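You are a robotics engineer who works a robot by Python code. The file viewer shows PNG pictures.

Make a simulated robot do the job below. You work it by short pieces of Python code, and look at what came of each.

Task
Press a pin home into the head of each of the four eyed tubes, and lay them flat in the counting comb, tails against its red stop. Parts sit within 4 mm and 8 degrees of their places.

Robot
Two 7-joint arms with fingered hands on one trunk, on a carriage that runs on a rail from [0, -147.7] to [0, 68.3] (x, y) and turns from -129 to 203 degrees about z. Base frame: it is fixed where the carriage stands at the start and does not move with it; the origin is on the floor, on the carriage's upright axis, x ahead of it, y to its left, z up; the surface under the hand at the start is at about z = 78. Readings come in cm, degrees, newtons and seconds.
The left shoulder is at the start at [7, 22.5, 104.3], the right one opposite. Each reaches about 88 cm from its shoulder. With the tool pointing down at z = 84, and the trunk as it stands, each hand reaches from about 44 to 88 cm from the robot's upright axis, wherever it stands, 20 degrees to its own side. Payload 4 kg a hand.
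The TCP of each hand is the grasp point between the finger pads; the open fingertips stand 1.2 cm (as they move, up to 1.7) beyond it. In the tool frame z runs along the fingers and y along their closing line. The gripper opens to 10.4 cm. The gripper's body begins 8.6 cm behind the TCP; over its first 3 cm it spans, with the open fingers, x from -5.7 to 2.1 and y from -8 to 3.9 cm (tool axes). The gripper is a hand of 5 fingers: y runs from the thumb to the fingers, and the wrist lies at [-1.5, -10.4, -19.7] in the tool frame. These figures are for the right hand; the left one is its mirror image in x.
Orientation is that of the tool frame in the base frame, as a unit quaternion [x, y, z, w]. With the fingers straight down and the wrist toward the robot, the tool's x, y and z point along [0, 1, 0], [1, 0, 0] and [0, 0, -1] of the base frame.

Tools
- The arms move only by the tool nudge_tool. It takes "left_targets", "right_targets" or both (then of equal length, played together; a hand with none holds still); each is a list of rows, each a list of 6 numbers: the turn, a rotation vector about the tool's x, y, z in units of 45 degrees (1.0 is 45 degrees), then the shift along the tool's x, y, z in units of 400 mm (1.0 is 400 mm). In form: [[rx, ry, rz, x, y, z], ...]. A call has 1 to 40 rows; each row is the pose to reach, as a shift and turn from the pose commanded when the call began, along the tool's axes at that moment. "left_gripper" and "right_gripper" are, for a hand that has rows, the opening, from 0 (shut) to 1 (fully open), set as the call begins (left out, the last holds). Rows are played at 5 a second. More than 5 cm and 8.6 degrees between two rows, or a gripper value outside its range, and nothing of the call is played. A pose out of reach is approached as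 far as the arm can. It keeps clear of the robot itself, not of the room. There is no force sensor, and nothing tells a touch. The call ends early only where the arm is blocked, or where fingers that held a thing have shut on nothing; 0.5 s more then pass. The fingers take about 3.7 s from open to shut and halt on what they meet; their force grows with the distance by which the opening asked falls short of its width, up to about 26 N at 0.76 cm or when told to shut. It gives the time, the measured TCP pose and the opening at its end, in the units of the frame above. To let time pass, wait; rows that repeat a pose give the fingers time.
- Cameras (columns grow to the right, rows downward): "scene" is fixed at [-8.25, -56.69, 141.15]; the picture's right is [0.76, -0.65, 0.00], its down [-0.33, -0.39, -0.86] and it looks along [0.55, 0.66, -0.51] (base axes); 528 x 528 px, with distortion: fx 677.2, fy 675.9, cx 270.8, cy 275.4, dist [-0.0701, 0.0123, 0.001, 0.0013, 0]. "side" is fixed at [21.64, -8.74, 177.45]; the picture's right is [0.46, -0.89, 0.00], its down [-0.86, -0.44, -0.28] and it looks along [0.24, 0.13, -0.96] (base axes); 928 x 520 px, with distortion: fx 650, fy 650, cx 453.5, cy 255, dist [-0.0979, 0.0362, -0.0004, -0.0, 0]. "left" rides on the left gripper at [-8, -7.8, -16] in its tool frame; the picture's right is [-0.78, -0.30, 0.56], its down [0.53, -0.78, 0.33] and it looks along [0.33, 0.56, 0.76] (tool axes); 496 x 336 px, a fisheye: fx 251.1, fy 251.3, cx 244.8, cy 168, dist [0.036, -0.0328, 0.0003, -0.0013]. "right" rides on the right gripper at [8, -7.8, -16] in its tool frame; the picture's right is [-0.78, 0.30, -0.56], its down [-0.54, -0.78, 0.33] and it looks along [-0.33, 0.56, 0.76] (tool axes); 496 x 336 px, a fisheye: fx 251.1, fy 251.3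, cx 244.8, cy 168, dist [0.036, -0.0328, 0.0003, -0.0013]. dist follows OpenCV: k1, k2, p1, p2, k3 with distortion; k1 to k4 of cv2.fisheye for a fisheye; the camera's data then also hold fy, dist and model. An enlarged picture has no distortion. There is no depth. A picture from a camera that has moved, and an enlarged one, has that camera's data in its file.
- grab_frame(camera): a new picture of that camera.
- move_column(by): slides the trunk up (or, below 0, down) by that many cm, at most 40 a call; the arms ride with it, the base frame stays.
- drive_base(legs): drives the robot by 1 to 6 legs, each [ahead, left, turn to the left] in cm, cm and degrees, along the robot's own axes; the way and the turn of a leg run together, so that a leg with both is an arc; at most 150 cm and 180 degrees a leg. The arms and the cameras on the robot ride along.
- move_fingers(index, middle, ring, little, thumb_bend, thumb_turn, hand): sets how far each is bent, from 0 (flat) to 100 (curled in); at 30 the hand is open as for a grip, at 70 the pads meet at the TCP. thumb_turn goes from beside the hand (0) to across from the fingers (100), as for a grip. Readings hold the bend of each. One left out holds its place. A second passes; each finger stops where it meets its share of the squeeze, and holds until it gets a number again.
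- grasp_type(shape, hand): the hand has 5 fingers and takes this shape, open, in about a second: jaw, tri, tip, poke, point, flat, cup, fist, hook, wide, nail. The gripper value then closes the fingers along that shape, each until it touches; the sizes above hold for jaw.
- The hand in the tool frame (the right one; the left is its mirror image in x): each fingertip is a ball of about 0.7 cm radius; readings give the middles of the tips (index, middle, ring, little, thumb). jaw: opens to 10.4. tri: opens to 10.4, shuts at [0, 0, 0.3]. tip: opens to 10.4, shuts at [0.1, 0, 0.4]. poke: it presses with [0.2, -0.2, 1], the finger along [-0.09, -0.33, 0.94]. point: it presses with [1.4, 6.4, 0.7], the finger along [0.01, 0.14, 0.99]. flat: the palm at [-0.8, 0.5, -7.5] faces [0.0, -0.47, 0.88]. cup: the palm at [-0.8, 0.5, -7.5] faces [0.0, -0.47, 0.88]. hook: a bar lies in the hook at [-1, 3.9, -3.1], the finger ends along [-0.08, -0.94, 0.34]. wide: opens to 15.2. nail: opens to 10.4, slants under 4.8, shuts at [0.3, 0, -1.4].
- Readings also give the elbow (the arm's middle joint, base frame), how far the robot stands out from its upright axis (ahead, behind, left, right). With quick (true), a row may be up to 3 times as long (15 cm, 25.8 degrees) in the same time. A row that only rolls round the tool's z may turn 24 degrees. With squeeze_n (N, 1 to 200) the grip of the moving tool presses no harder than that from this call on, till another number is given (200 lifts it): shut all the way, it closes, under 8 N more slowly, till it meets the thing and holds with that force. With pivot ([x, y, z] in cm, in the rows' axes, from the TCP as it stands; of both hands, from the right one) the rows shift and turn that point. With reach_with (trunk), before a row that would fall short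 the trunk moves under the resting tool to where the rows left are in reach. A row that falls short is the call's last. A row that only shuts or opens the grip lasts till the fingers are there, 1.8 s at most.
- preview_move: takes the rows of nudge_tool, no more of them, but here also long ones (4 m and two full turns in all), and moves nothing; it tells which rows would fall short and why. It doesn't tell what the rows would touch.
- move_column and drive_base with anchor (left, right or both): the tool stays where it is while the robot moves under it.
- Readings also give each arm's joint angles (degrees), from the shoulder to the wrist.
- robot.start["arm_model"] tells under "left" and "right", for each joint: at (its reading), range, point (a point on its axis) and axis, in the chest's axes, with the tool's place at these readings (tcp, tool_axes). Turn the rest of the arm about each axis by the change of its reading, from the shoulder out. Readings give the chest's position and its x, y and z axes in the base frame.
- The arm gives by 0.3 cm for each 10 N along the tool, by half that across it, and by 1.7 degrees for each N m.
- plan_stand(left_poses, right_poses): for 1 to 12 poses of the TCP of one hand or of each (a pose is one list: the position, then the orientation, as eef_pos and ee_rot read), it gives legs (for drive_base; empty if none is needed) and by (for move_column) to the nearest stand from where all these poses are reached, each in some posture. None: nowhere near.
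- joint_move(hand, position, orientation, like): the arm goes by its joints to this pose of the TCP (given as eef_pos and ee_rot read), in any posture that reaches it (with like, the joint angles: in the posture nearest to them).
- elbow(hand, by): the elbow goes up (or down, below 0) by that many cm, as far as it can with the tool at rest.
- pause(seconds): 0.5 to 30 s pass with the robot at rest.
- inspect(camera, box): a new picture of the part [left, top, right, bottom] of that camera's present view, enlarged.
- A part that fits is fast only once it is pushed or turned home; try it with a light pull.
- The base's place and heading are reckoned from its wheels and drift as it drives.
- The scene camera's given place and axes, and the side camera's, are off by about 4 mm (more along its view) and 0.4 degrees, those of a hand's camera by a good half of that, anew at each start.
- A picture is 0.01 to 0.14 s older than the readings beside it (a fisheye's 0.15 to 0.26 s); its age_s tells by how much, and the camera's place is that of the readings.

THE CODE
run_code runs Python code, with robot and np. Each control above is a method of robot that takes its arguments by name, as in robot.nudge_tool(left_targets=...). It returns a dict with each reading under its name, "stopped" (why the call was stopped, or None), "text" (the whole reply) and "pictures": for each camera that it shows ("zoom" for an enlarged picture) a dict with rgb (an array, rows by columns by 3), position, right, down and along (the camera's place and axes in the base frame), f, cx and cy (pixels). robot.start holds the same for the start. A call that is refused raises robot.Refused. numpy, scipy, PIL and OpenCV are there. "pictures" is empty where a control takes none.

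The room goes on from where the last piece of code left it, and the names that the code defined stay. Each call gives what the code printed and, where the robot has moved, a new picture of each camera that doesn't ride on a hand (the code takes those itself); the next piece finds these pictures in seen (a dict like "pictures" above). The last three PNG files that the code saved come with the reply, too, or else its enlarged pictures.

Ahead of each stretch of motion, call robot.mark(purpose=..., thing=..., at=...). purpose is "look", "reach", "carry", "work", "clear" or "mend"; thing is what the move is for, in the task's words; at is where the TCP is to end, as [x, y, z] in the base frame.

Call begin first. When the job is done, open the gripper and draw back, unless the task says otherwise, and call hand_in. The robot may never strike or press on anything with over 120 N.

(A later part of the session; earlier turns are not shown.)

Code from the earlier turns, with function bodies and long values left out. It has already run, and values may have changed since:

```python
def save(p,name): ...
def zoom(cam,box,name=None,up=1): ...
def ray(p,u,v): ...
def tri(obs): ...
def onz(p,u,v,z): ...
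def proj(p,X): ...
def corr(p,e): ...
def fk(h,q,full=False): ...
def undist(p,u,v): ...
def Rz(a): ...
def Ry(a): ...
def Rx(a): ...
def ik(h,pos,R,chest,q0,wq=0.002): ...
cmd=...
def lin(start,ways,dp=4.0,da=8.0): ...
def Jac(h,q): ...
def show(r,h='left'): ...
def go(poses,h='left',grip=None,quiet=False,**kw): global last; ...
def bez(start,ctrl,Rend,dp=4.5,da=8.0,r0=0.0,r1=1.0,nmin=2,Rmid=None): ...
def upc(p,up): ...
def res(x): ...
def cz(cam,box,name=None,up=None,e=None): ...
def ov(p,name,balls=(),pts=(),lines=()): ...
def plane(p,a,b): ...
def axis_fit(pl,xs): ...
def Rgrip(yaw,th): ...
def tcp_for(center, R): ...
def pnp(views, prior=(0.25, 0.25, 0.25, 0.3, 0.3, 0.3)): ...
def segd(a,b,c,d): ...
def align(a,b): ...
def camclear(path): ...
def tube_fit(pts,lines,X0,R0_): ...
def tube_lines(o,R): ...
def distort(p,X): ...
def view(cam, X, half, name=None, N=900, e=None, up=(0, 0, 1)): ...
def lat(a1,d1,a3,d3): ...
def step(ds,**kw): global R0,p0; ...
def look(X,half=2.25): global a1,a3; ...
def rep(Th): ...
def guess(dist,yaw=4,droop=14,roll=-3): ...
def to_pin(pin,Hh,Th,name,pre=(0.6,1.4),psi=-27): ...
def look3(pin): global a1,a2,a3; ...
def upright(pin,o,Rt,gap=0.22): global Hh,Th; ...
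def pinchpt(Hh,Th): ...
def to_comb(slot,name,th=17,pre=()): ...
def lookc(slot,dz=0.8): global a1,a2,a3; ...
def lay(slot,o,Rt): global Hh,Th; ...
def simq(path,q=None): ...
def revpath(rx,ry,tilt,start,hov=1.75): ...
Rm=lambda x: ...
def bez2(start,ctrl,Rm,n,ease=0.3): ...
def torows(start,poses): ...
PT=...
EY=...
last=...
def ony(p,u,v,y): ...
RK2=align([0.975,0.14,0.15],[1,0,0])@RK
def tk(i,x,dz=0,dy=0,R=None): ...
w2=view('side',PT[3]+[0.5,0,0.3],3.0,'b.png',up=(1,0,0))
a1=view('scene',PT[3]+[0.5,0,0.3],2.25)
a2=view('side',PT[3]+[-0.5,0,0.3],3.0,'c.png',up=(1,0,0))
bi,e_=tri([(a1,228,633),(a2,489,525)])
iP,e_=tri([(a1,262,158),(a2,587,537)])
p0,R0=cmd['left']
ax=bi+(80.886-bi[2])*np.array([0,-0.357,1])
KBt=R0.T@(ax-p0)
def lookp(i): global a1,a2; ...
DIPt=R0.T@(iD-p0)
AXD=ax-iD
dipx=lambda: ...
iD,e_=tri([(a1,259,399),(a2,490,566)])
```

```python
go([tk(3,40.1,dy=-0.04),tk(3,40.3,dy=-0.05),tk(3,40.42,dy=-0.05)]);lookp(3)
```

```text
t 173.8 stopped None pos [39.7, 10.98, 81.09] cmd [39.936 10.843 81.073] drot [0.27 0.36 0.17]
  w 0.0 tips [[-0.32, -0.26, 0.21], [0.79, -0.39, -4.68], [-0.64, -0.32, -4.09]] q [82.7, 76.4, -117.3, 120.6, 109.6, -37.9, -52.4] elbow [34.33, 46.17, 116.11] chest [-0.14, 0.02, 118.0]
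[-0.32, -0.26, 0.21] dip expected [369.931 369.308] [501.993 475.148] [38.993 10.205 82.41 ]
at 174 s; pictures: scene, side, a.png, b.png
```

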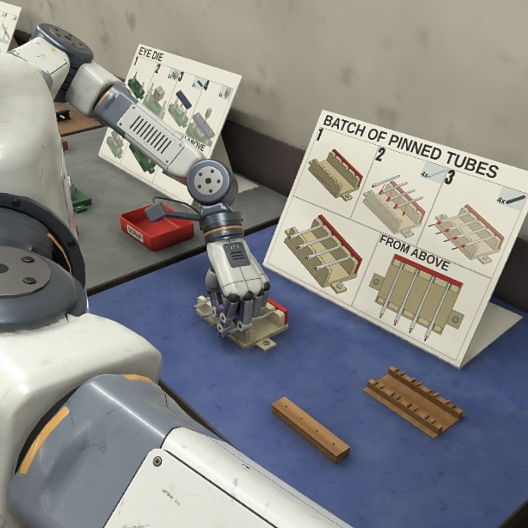

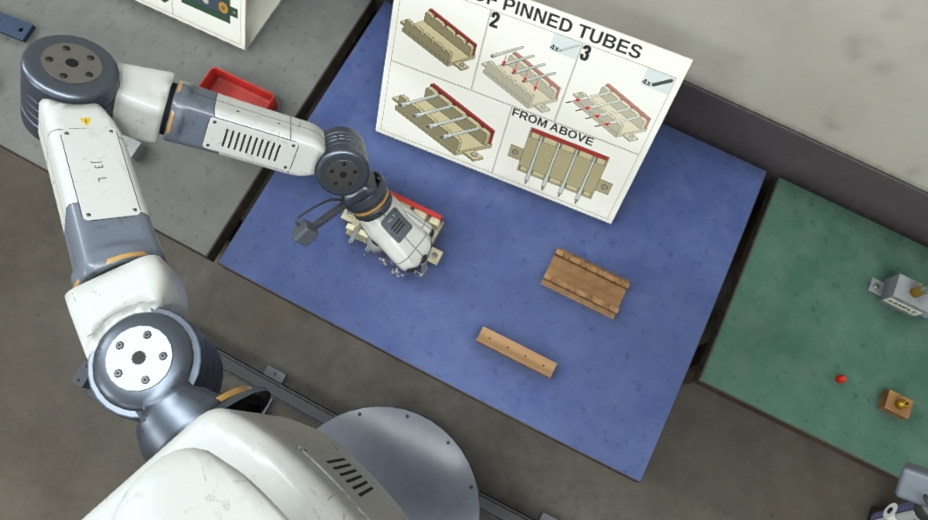

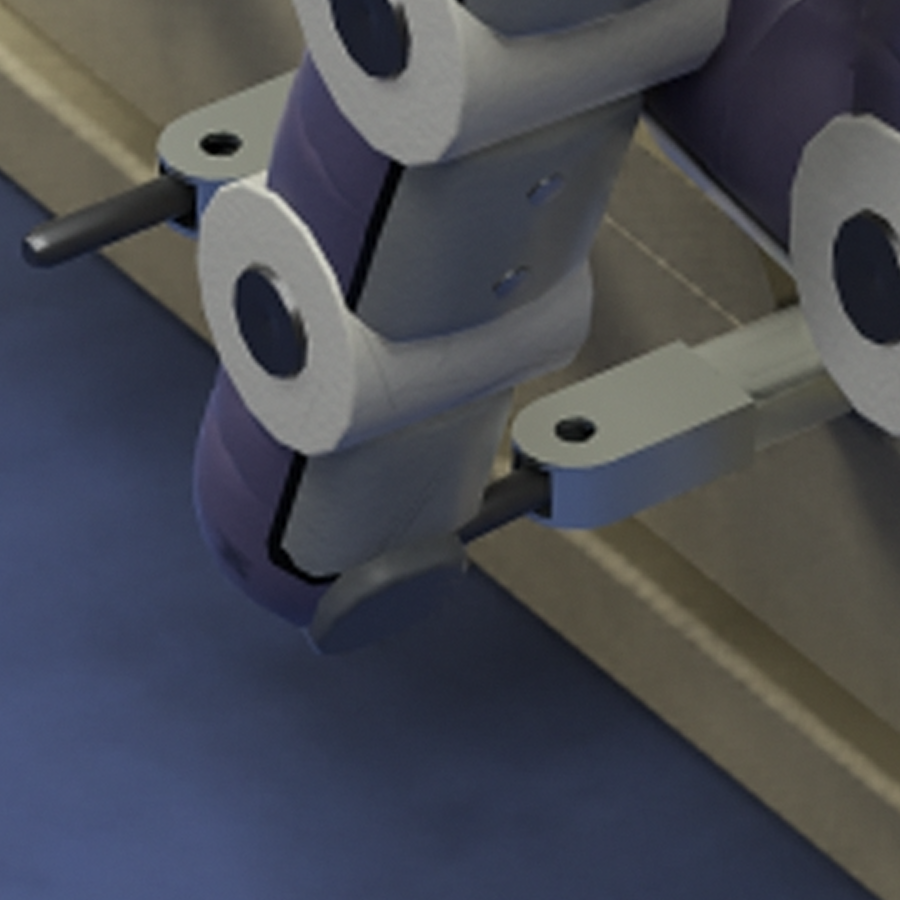

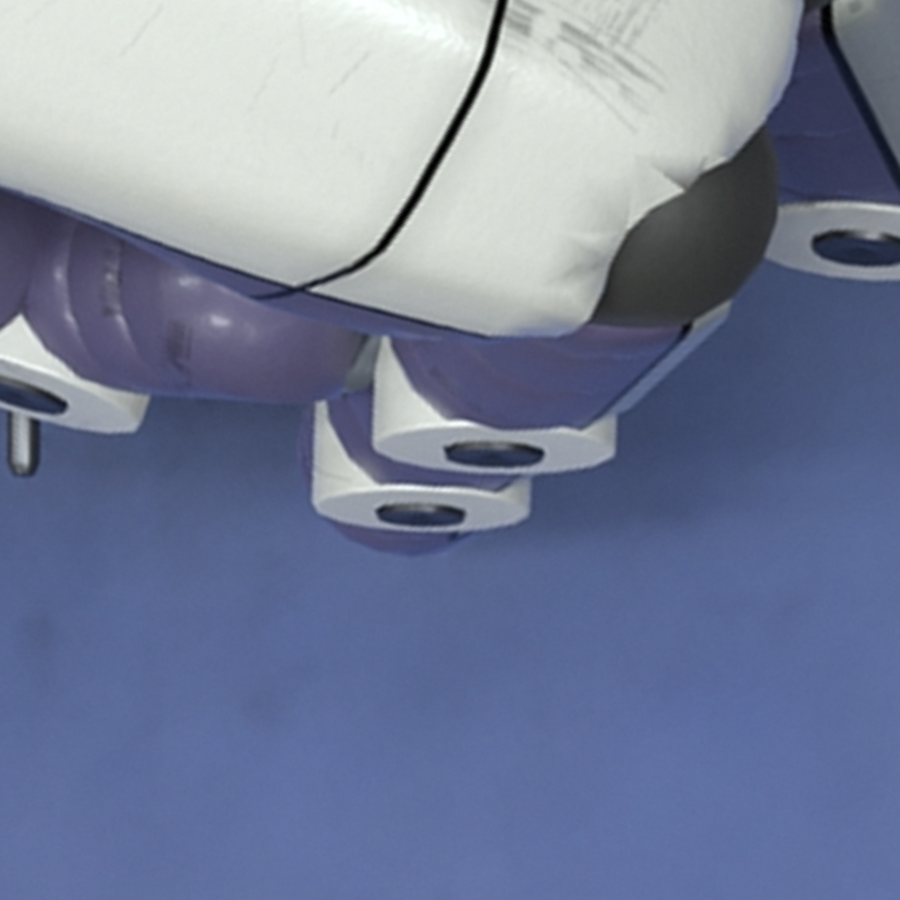

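```python
print('dip',tri([(a1,270,321),(a2,421,514)]))
robot.mark(purpose='mend',thing='pin of the fourth tube',at=list(map(float,tk(3,38.6,dz=1.2,dy=0.4)[0])))
go([tk(3,39.95,dy=0.1),tk(3,39.3,dy=0.25,dz=0.1),tk(3,38.8,dz=0.7,dy=0.35),tk(3,38.6,dz=1.3,dy=0.4)])
a1=view('scene',[39.9,10.7,82.2],3.6);ov(a1,'a.png',pts=[EY[3],[39.41,10.69,80.886],[39.655,10.69,80.886],[39.94,10.69,80.886]])
a2=view('side',[39.9,10.7,84.2],4.5,'b.png',up=(1,0,0))
print(last['left_fingertips'])
```

```text
dip (array([38.744, 10.725, 82.503]), [0.01, 0.01])
t 175.3 stopped None pos [38.09, 11.33, 82.43] cmd [38.116 11.293 82.373] drot [0.13 0.03 0.18]
  w 0.0 tips [[-0.22, 0.11, 0.25], [0.79, -0.39, -4.68], [-0.64, -0.32, -4.09]] q [83.5, 79.7, -116.9, 124.8, 106.7, -38.8, -49.6] elbow [32.62, 47.08, 115.93] chest [0.05, -0.04, 118.01]
[[-0.22, 0.11, 0.25], [0.79, -0.39, -4.68], [2.49, -0.71, -5.49], [3.69, -0.86, -6.11], [-0.64, -0.32, -4.09]]
at 175 s; pictures: scene, side, a.png, b.png
```

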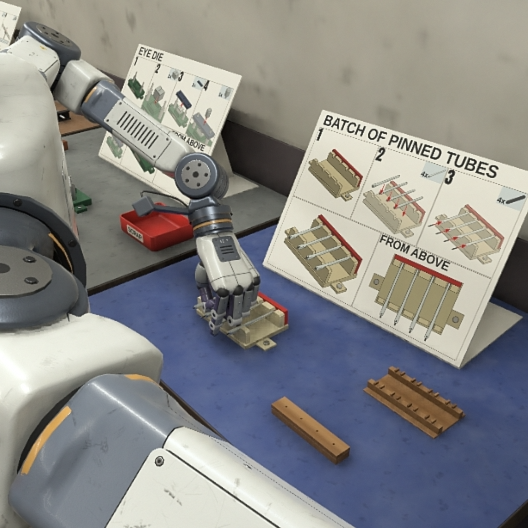

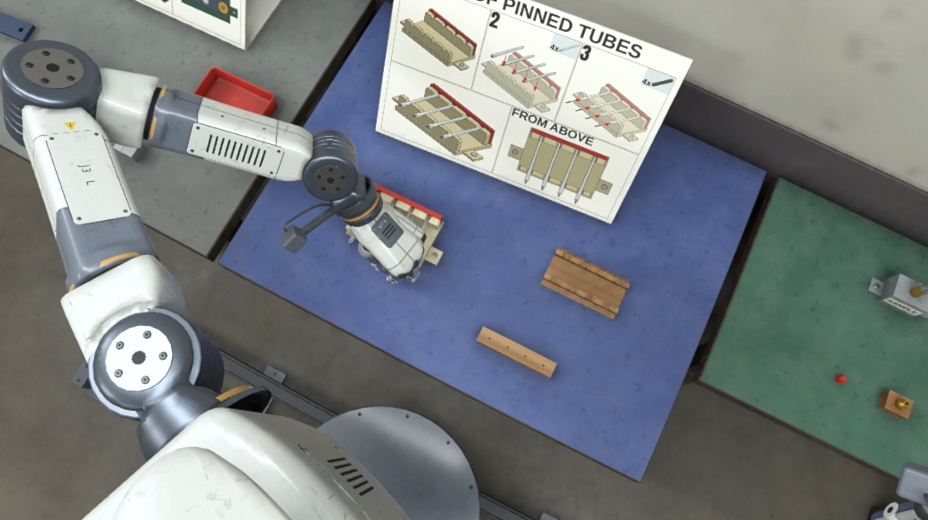

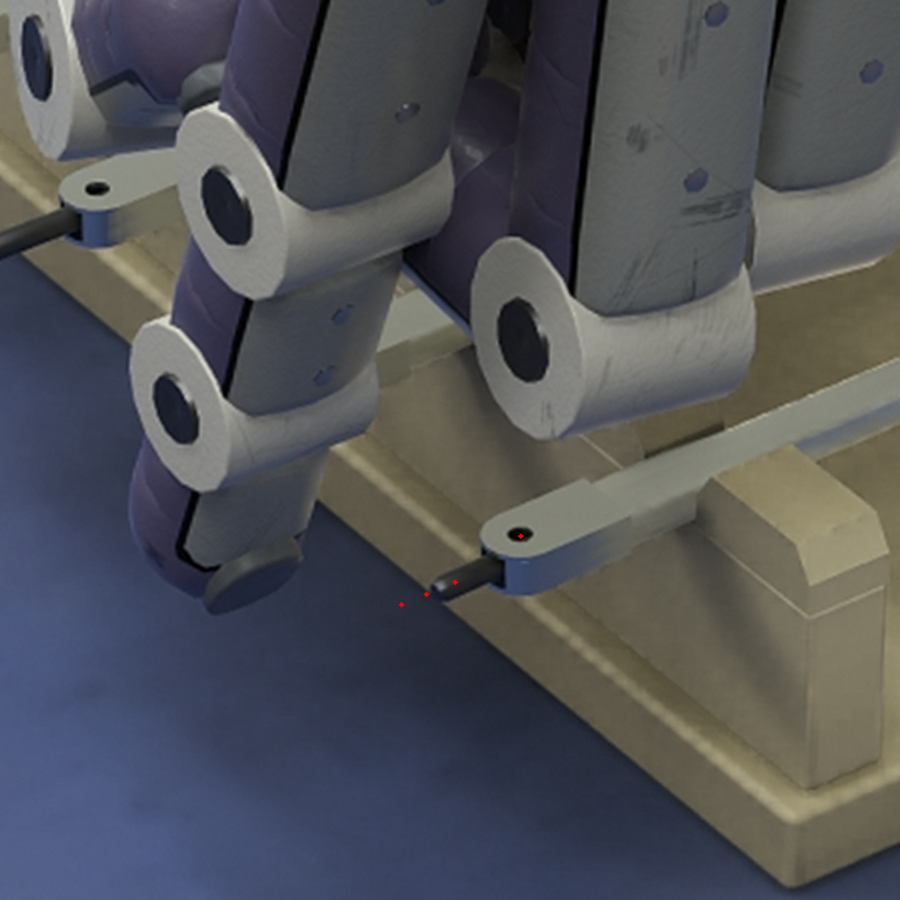

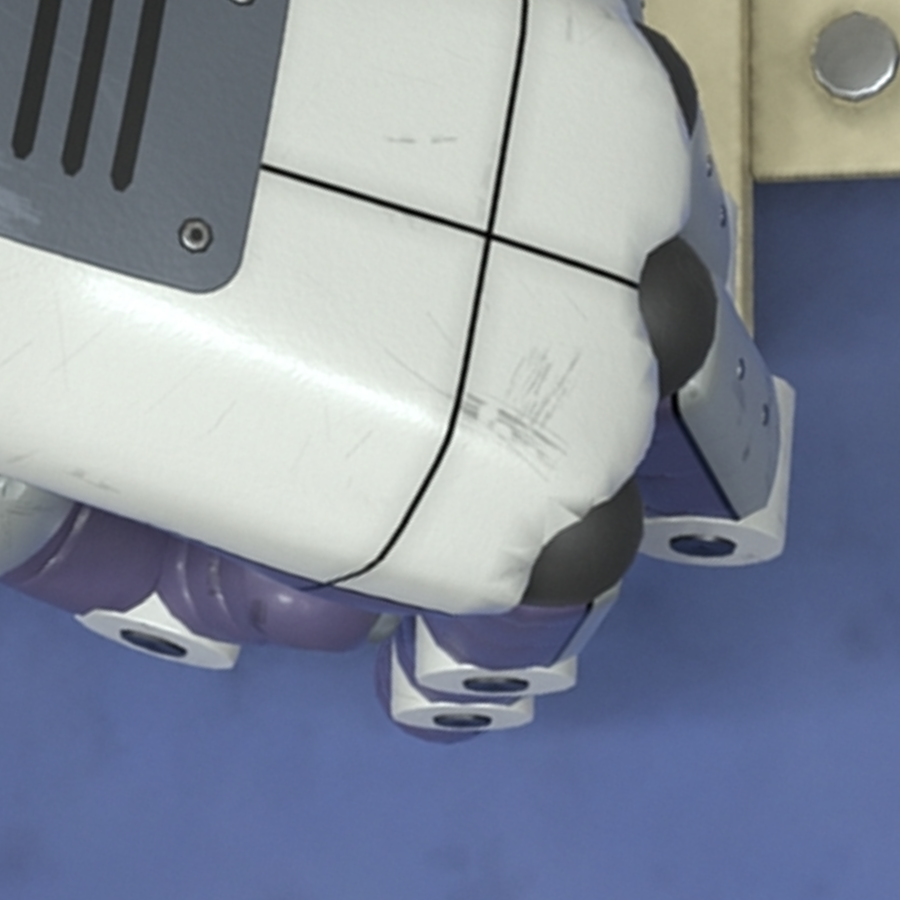

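```python
RN=Rx(10)@RK2;CT=np.array([0.05,3.8,-1.5])
PT[3]=np.array([39.75,10.69,80.886])
tgt=np.array([38.1,10.7,82.7])-RN@CT;print(tgt,cmd['left'][0])
for nm,t_ in dict(thumb_open=[0,-6,1.0],thumb_mid=[0,-2,1.7],idx_open=[-.6,5.9,1.0],thumb_n=[-.3,-3,-0.6]).items(): print(nm,tgt+RN@t_)
test=[(tgt,RN)]+[(np.array([x,PT[i][1],81.0])-RN@CT,RN) for i in(3,2,1,0) for x in(38.2,40.1,38.2)]
pv=robot.preview_move(left_targets=torows(cmd['left'],test));print(pv['text']);print([q.round(0) for q,e,pts in simq(test)][::3])
if 'every row is in reach' in pv['text']:
    robot.mark(purpose='reach',thing='pin of the fourth tube',at=list(map(float,tgt+[0.7,0,-1.7])))
    go(bez(cmd['left'],[tgt],RN,da=5,dp=1.6))
    r=robot.grasp_type(shape='nail',hand='left');last=r;show(r)
    go([(tgt+np.array([0.3,0,-0.8])*(k/9)**2,RN) for k in range(1,10)],grip=0.40)
    a1=view('scene',[39.4,11.3,82.2],4.5,'a.png');a2=view('side',[39.4,11.3,82.2],4.5,'b.png',up=(1,0,0));a3=view('left',[39.4,12.3,81.5],6,'c.png',up=(1,0,0))
```

```text
[38.359 14.691 81.864] [38.116 11.293 82.373]
thumb_open [39.052 20.734 81.861]
thumb_mid [38.384 16.954 80.535]
idx_open [36.792  9.177 80.044]
thumb_n [38.577 17.546 82.983]
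every row is in reach
left fingertips at the last pose, as now bent (base frame): [[38.2, 23.8, 79.9], [40.0, 23.3, 84.6], [41.8, 23.2, 85.2], [43.1, 23.2, 85.6], [38.5, 23.4, 84.3]]
[array([  86.,   80., -118.,  125.,   98.,  -47.,  -41.]), array([  84.,   79., -119.,  123.,   97.,  -45.,  -41.]), array([  84.,   84., -119.,  123.,  100.,  -47.,  -48.]), array([  84.,   88., -118.,  122.,  103.,  -49.,  -55.]), array([  84.,   93., -118.,  120.,  105.,  -52.,  -61.])]
t 176.4 stopped None pos [38.32, 14.68, 81.77] cmd [38.359 14.691 81.864] drot [-0.17  0.16  0.23]
  w 0.0 tips [[-0.22, 0.11, 0.25], [0.79, -0.39, -4.68], [-0.64, -0.32, -4.09]] q [85.4, 80.4, -117.1, 125.3, 98.1, -47.2, -40.6] elbow [32.16, 47.69, 116.62] chest [0.05, -0.04, 118.01]
t 177.3 stopped None pos [38.35, 14.67, 81.78] cmd [38.359 14.691 81.864] drot [-0.17  0.04  0.22]
  w 9.55 tips [[-0.12, 5.54, 0.28], [0.79, -0.39, -4.68], [0.0, -5.65, 0.16]] q [85.4, 80.4, -117.1, 125.3, 98.1, -47.2, -40.6] elbow [32.16, 47.69, 116.62] chest [0.05, -0.04, 118.01]
t 180.4 stopped None pos [38.62, 14.8, 81.01] cmd [38.659 14.691 81.064] drot [-0.17  0.16  0.23]
  w 4.14 tips [[-0.12, 2.77, -1.46], [0.92, -0.38, -4.77], [-0.08, -2.76, -1.49]] q [84.2, 79.4, -117.3, 124.0, 98.0, -45.9, -41.3] elbow [33.01, 47.0, 116.39] chest [0.06, -0.04, 118.01]
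at 180 s; pictures: scene, side, a.png, b.png, c.png
```

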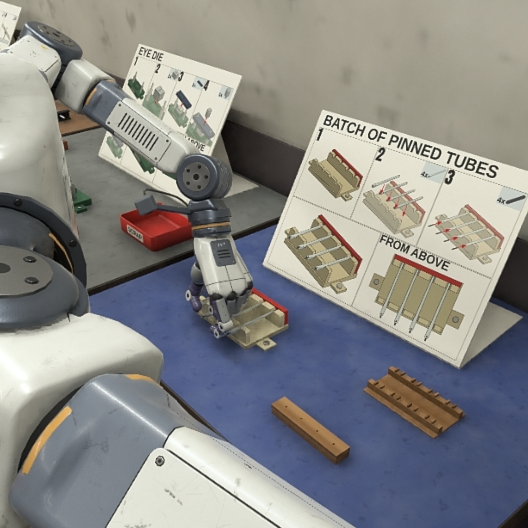

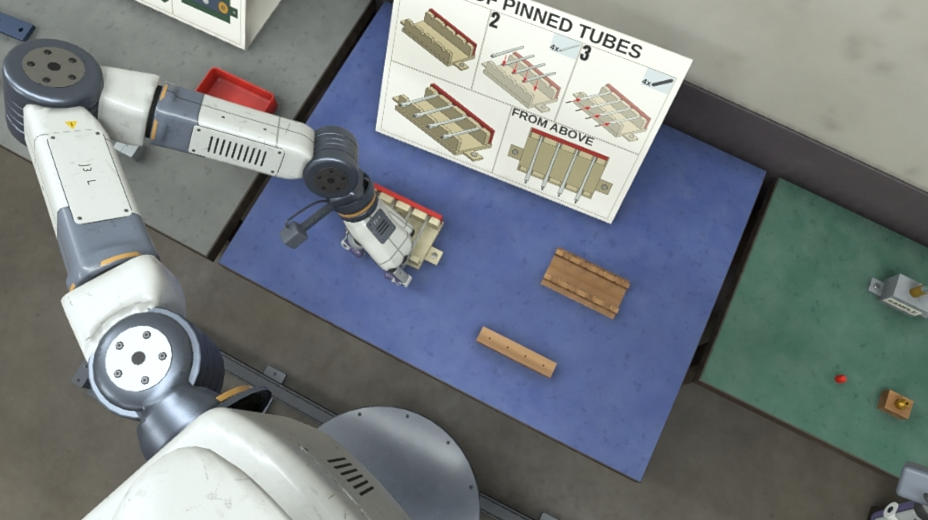

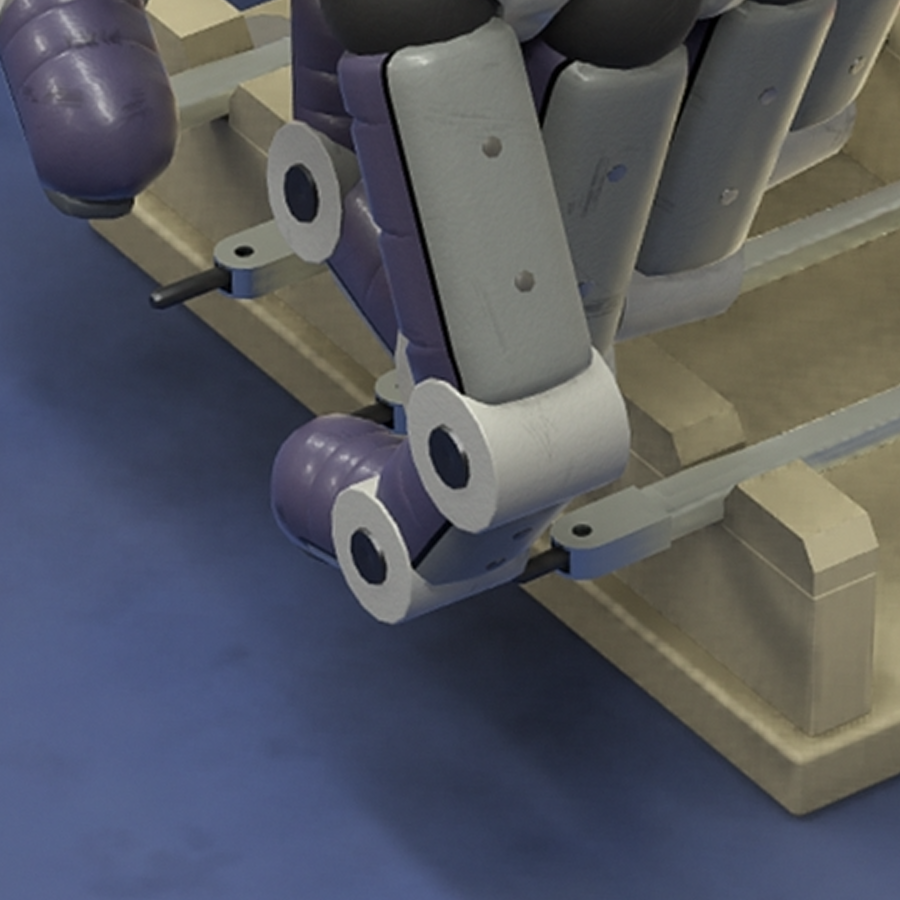

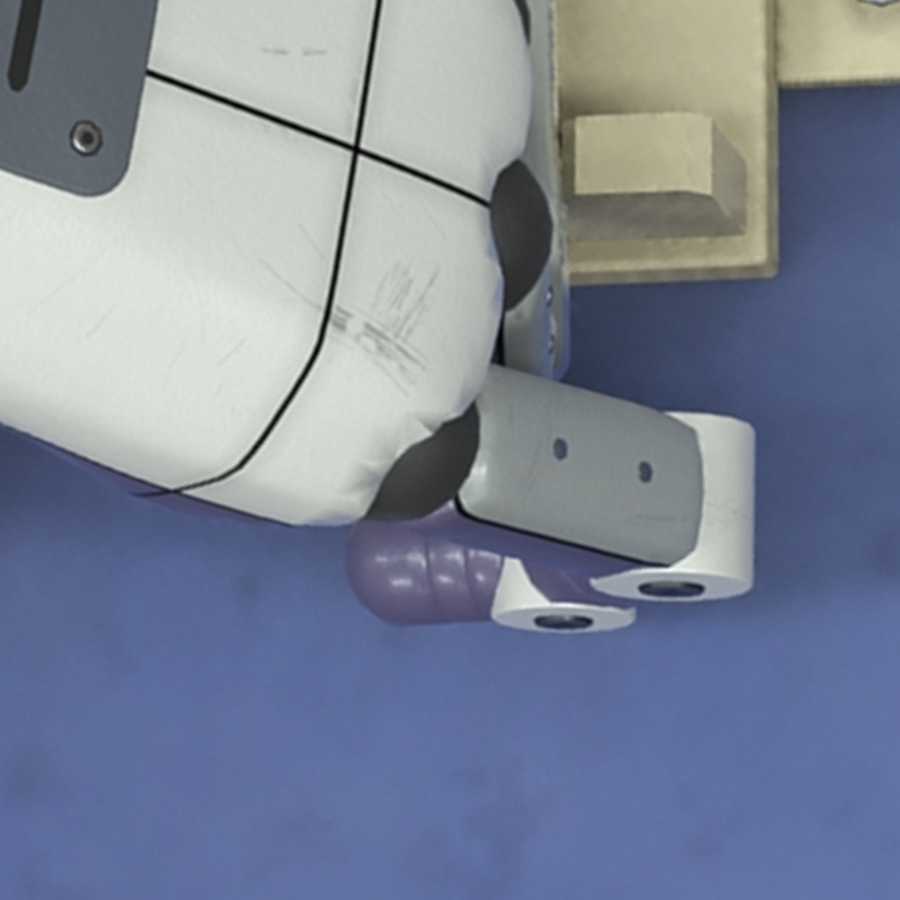

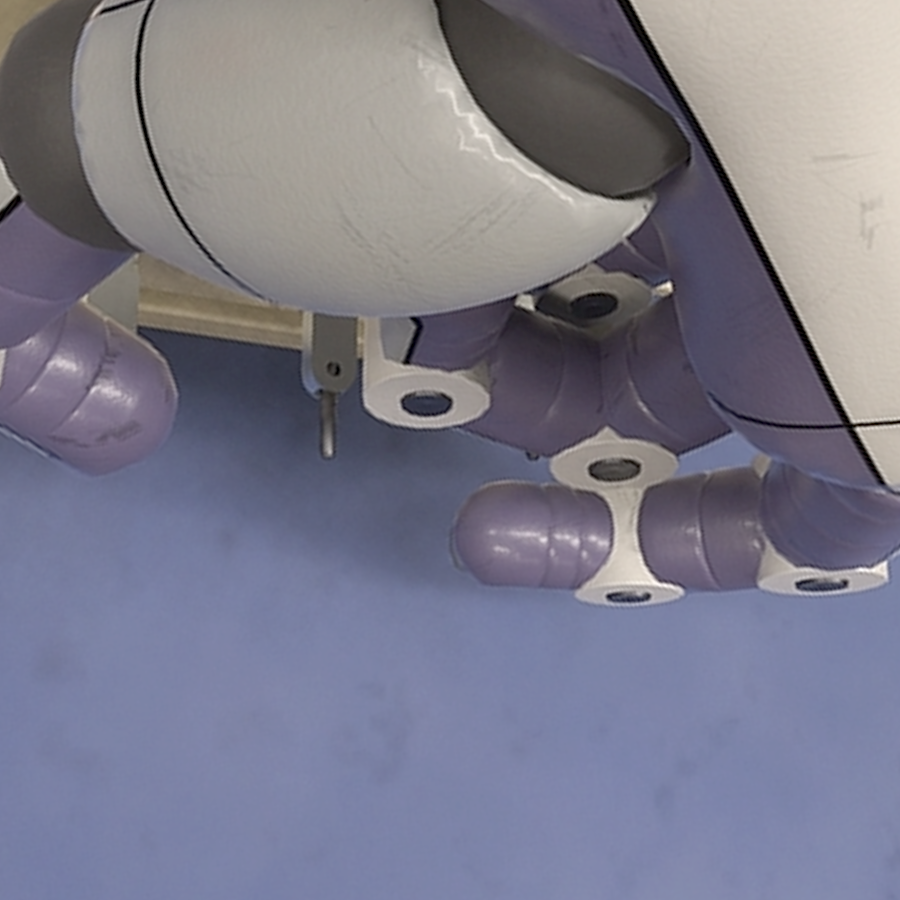

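```python
p0,R0=cmd['left']
bi,e_=tri([(a1,339,482),(a2,415,556)]);print('ball',bi,e_)
iD,e_=tri([(a1,367,556),(a2,564,621)]);print('dip',iD,e_)
iP,e_=tri([(a1,449,457),(a2,671,588)]);print('pip',iP,e_)
print('pred',p0+R0@[-0.12,2.77,-1.46],'thumb',p0+R0@[-0.08,-2.76,-1.49],'mPIP',p0+R0@[0.384,3.383,-3.1],p0+R0@[2.0,3.2,-3.2])
print(proj(a1,EY[3]),proj(a1,EY[1]),proj(a1,PT[1]),proj(a1,EY[2]))
ee=pnp([(a3,EY[2],334,369),(a3,PT[2],327,458),(a3,iD,629,596),(a3,iP,822,583)]);b3=corr(a3,ee)
print('ball3',tri([(a1,339,482),(a2,415,556),(b3,507,533)]),'pinD',onz(b3,532,459,80.886))
ov(a1,'a.png',balls=[(bi,.69),(iD+[0.72,0,0],.69)]);ov(a2,'b.png',balls=[(bi,.69)])
```

```text
ball [38.357 11.711 81.994] [0.019, 0.019]
dip [37.594 10.12  82.343] [0.011, 0.011]
pip [37.54   8.65  84.414] [0.003, 0.003]
pred [38.372 11.733 82.057] thumb [39.193 17.124 82.971] mPIP [39.026 10.778 83.464] [40.648 10.758 83.312]
[581.472 530.843] [243.569 251.424] [152.895 300.066] [405.049 386.155]
pnp [-0.    -0.099  0.13   0.074  0.005  0.079] res 0.79
ball3 (array([38.36 , 11.714, 81.99 ]), [0.019, 0.019, 0.002]) pinD [39.731 10.731 80.886]
at 180 s; pictures: a.png, b.png
```

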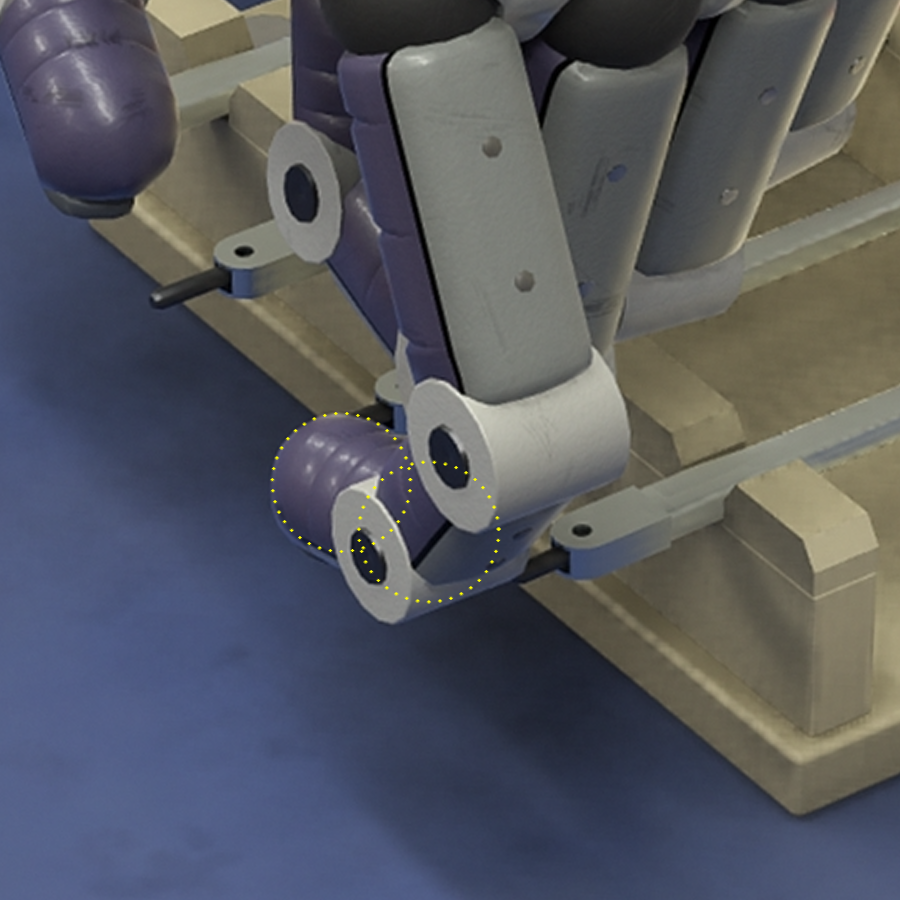

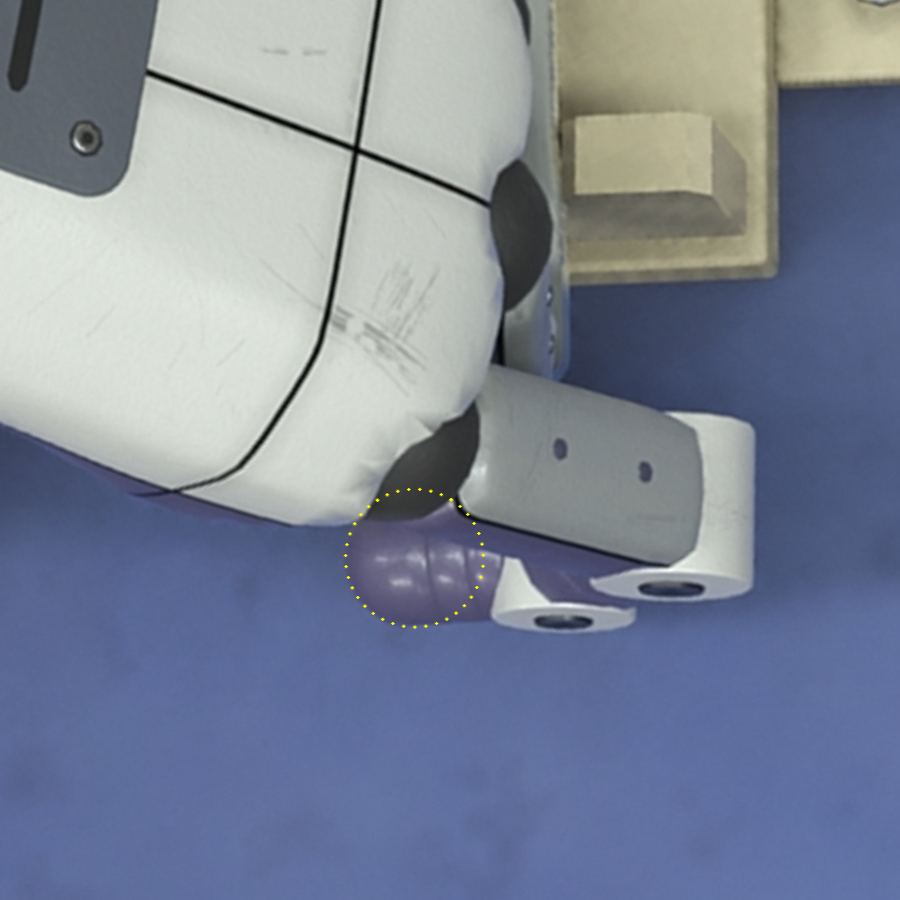

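```python
def onx(p,u,v,x):
    o,d=ray(p,u,v);return o+d*(x-o[0])/d[0]
print('ring edge',onx(a1,735,308,42.45),onx(a1,620,338,40.9))
cp=np.array([38.35,11.07,82.13]);CT=R0.T@(cp-p0);CD=cp-iD;CP=cp-iP
def tn(i,x,dz=0,dy=0): return (np.array([x-0.69,PT[i][1]+dy,PT[i][2]+0.15+dz])-RN@CT,RN)
PT[3]=np.array([39.74,10.70,80.886])
def lookn(i):
    global a1,a2,a3
    X=np.r_[39.4,PT[i][1]-0.6,82.0]
    a1=view('scene',X,3.6,'a.png');a2=view('side',X+[0,-1.2,0],3.6,'b.png',up=(1,0,0))
    c=cmd['left'][0]+RN@CT;print('expected dip',proj(a1,c-CD),proj(a2,c-CD),'pip',proj(a1,c-CP),proj(a2,c-CP))
robot.mark(purpose='reach',thing='pin of the fourth tube',at=list(map(float,tn(3,39.6)[0])))
go([tn(3,39.08,dz=0.5),tn(3,39.2,dz=0.08),tn(3,39.4),tn(3,39.58)]);lookn(3)
a3=view('scene',[44,12,81.5],6.3,'c.png')
```

```text
ring edge [42.45  10.665 83.079] [40.9   10.495 83.425]
t 181.4 stopped None pos [39.12, 14.32, 79.83] cmd [39.199 14.321 79.97 ] drot [-0.17  0.16  0.23]
  w 4.14 tips [[-0.12, 2.77, -1.46], [0.92, -0.38, -4.77], [-0.08, -2.76, -1.49]] q [87.0, 77.1, -121.9, 122.2, 98.9, -43.6, -42.0] elbow [34.0, 46.53, 116.84] chest [-0.05, -0.03, 117.98]
expected dip [345.995 601.206] [362.988 624.672] pip [447.343 481.114] [497.269 582.562]
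at 181 s; pictures: scene, side, a.png, b.png, c.png
```

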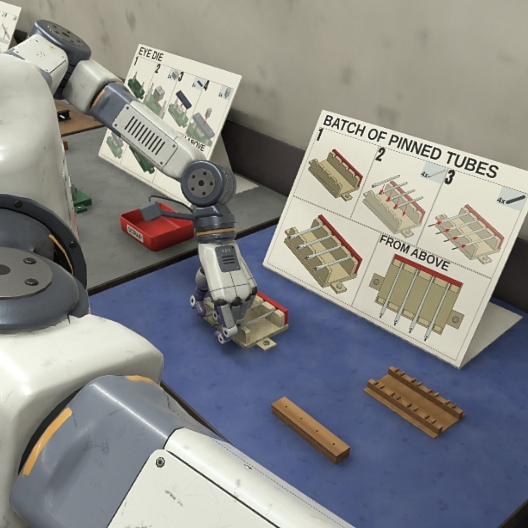

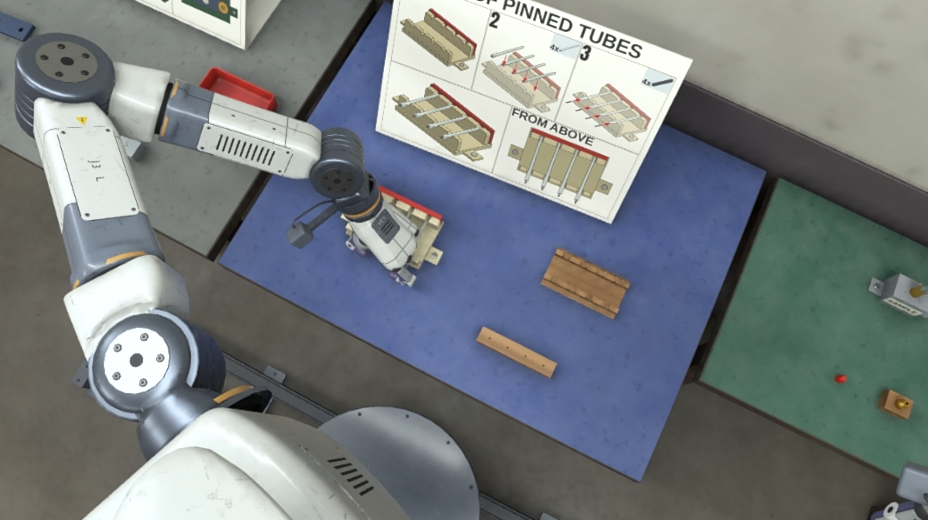

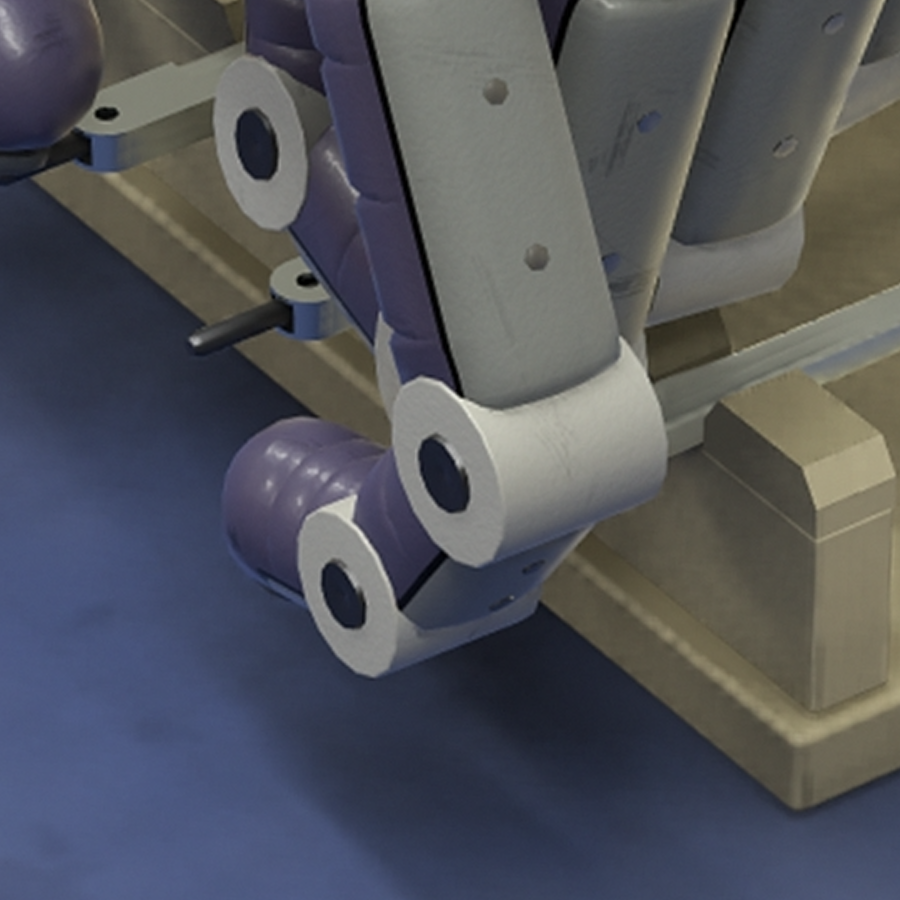

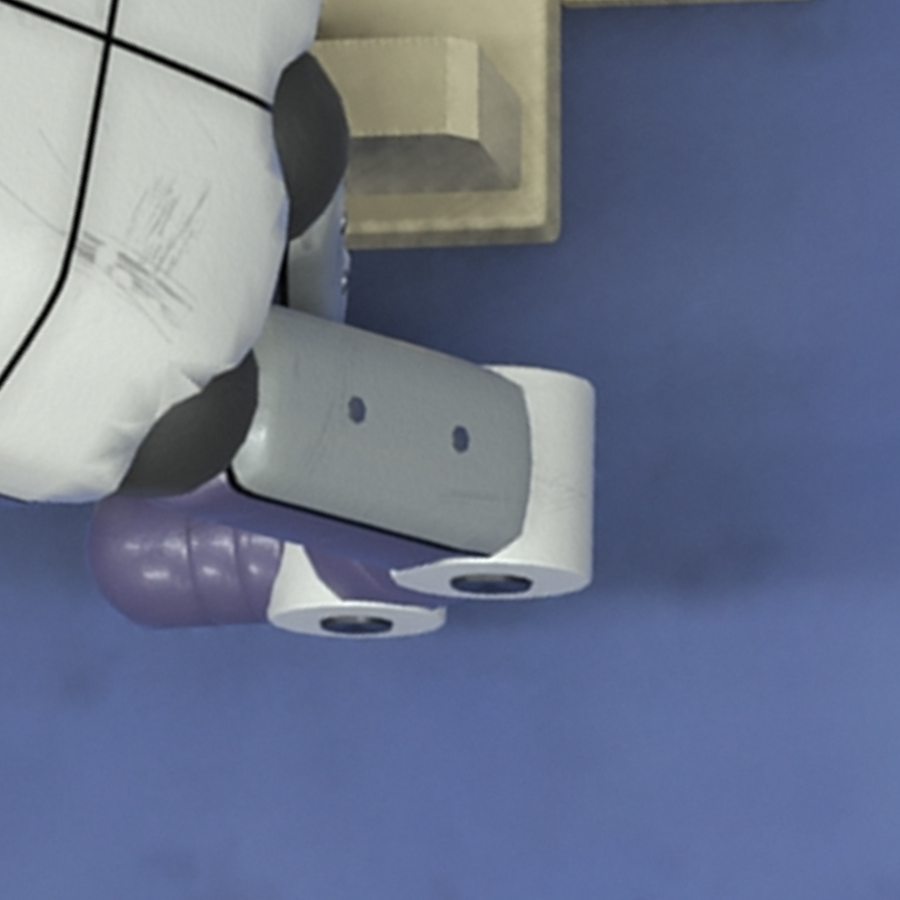

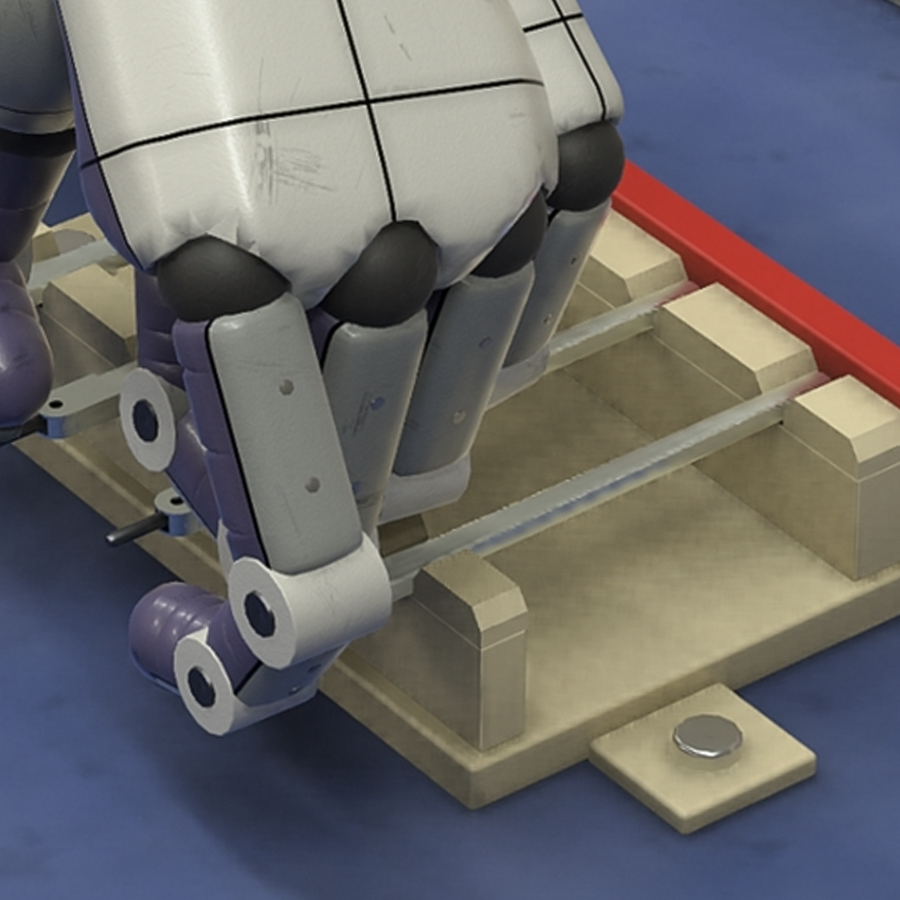

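```python
def err(d1,d2,p1,p2):
    c=cmd['left'][0]+RN@CT
    e=(tri([(a1,*d1),(a2,*d2)])[0]+CD+tri([(a1,*p1),(a2,*p2)])[0]+CP)/2-c;print('finger error',e);return e
e=err((343,594),(356,625),(444,474),(491,583))
robot.mark(purpose='work',thing='press the pin of the fourth tube home',at=list(map(float,tn(3,40.7)[0])))
go([tn(3,x,dz=-0.04) for x in(39.8,40.1,40.35,40.55,40.7)]);lookn(3)
a3=view('scene',[44,12,81.5],6.3,'c.png')
```

```text
finger error [-0.006  0.043  0.047]
t 182.8 stopped None pos [39.92, 14.25, 79.92] cmd [40.319 14.321 79.93 ] drot [-0.34  0.22 -0.44]
  w 4.13 tips [[-0.26, 2.7, -1.35], [0.92, -0.38, -4.77], [-0.08, -2.76, -1.49]] q [86.8, 76.2, -121.1, 120.3, 101.0, -44.3, -44.1] elbow [34.27, 46.3, 116.34] chest [-0.26, 0.05, 117.84]
expected dip [460.463 557.089] [364.092 488.668] pip [563.791 436.682] [498.066 443.488]
at 183 s; pictures: scene, side, a.png, b.png, c.png
```

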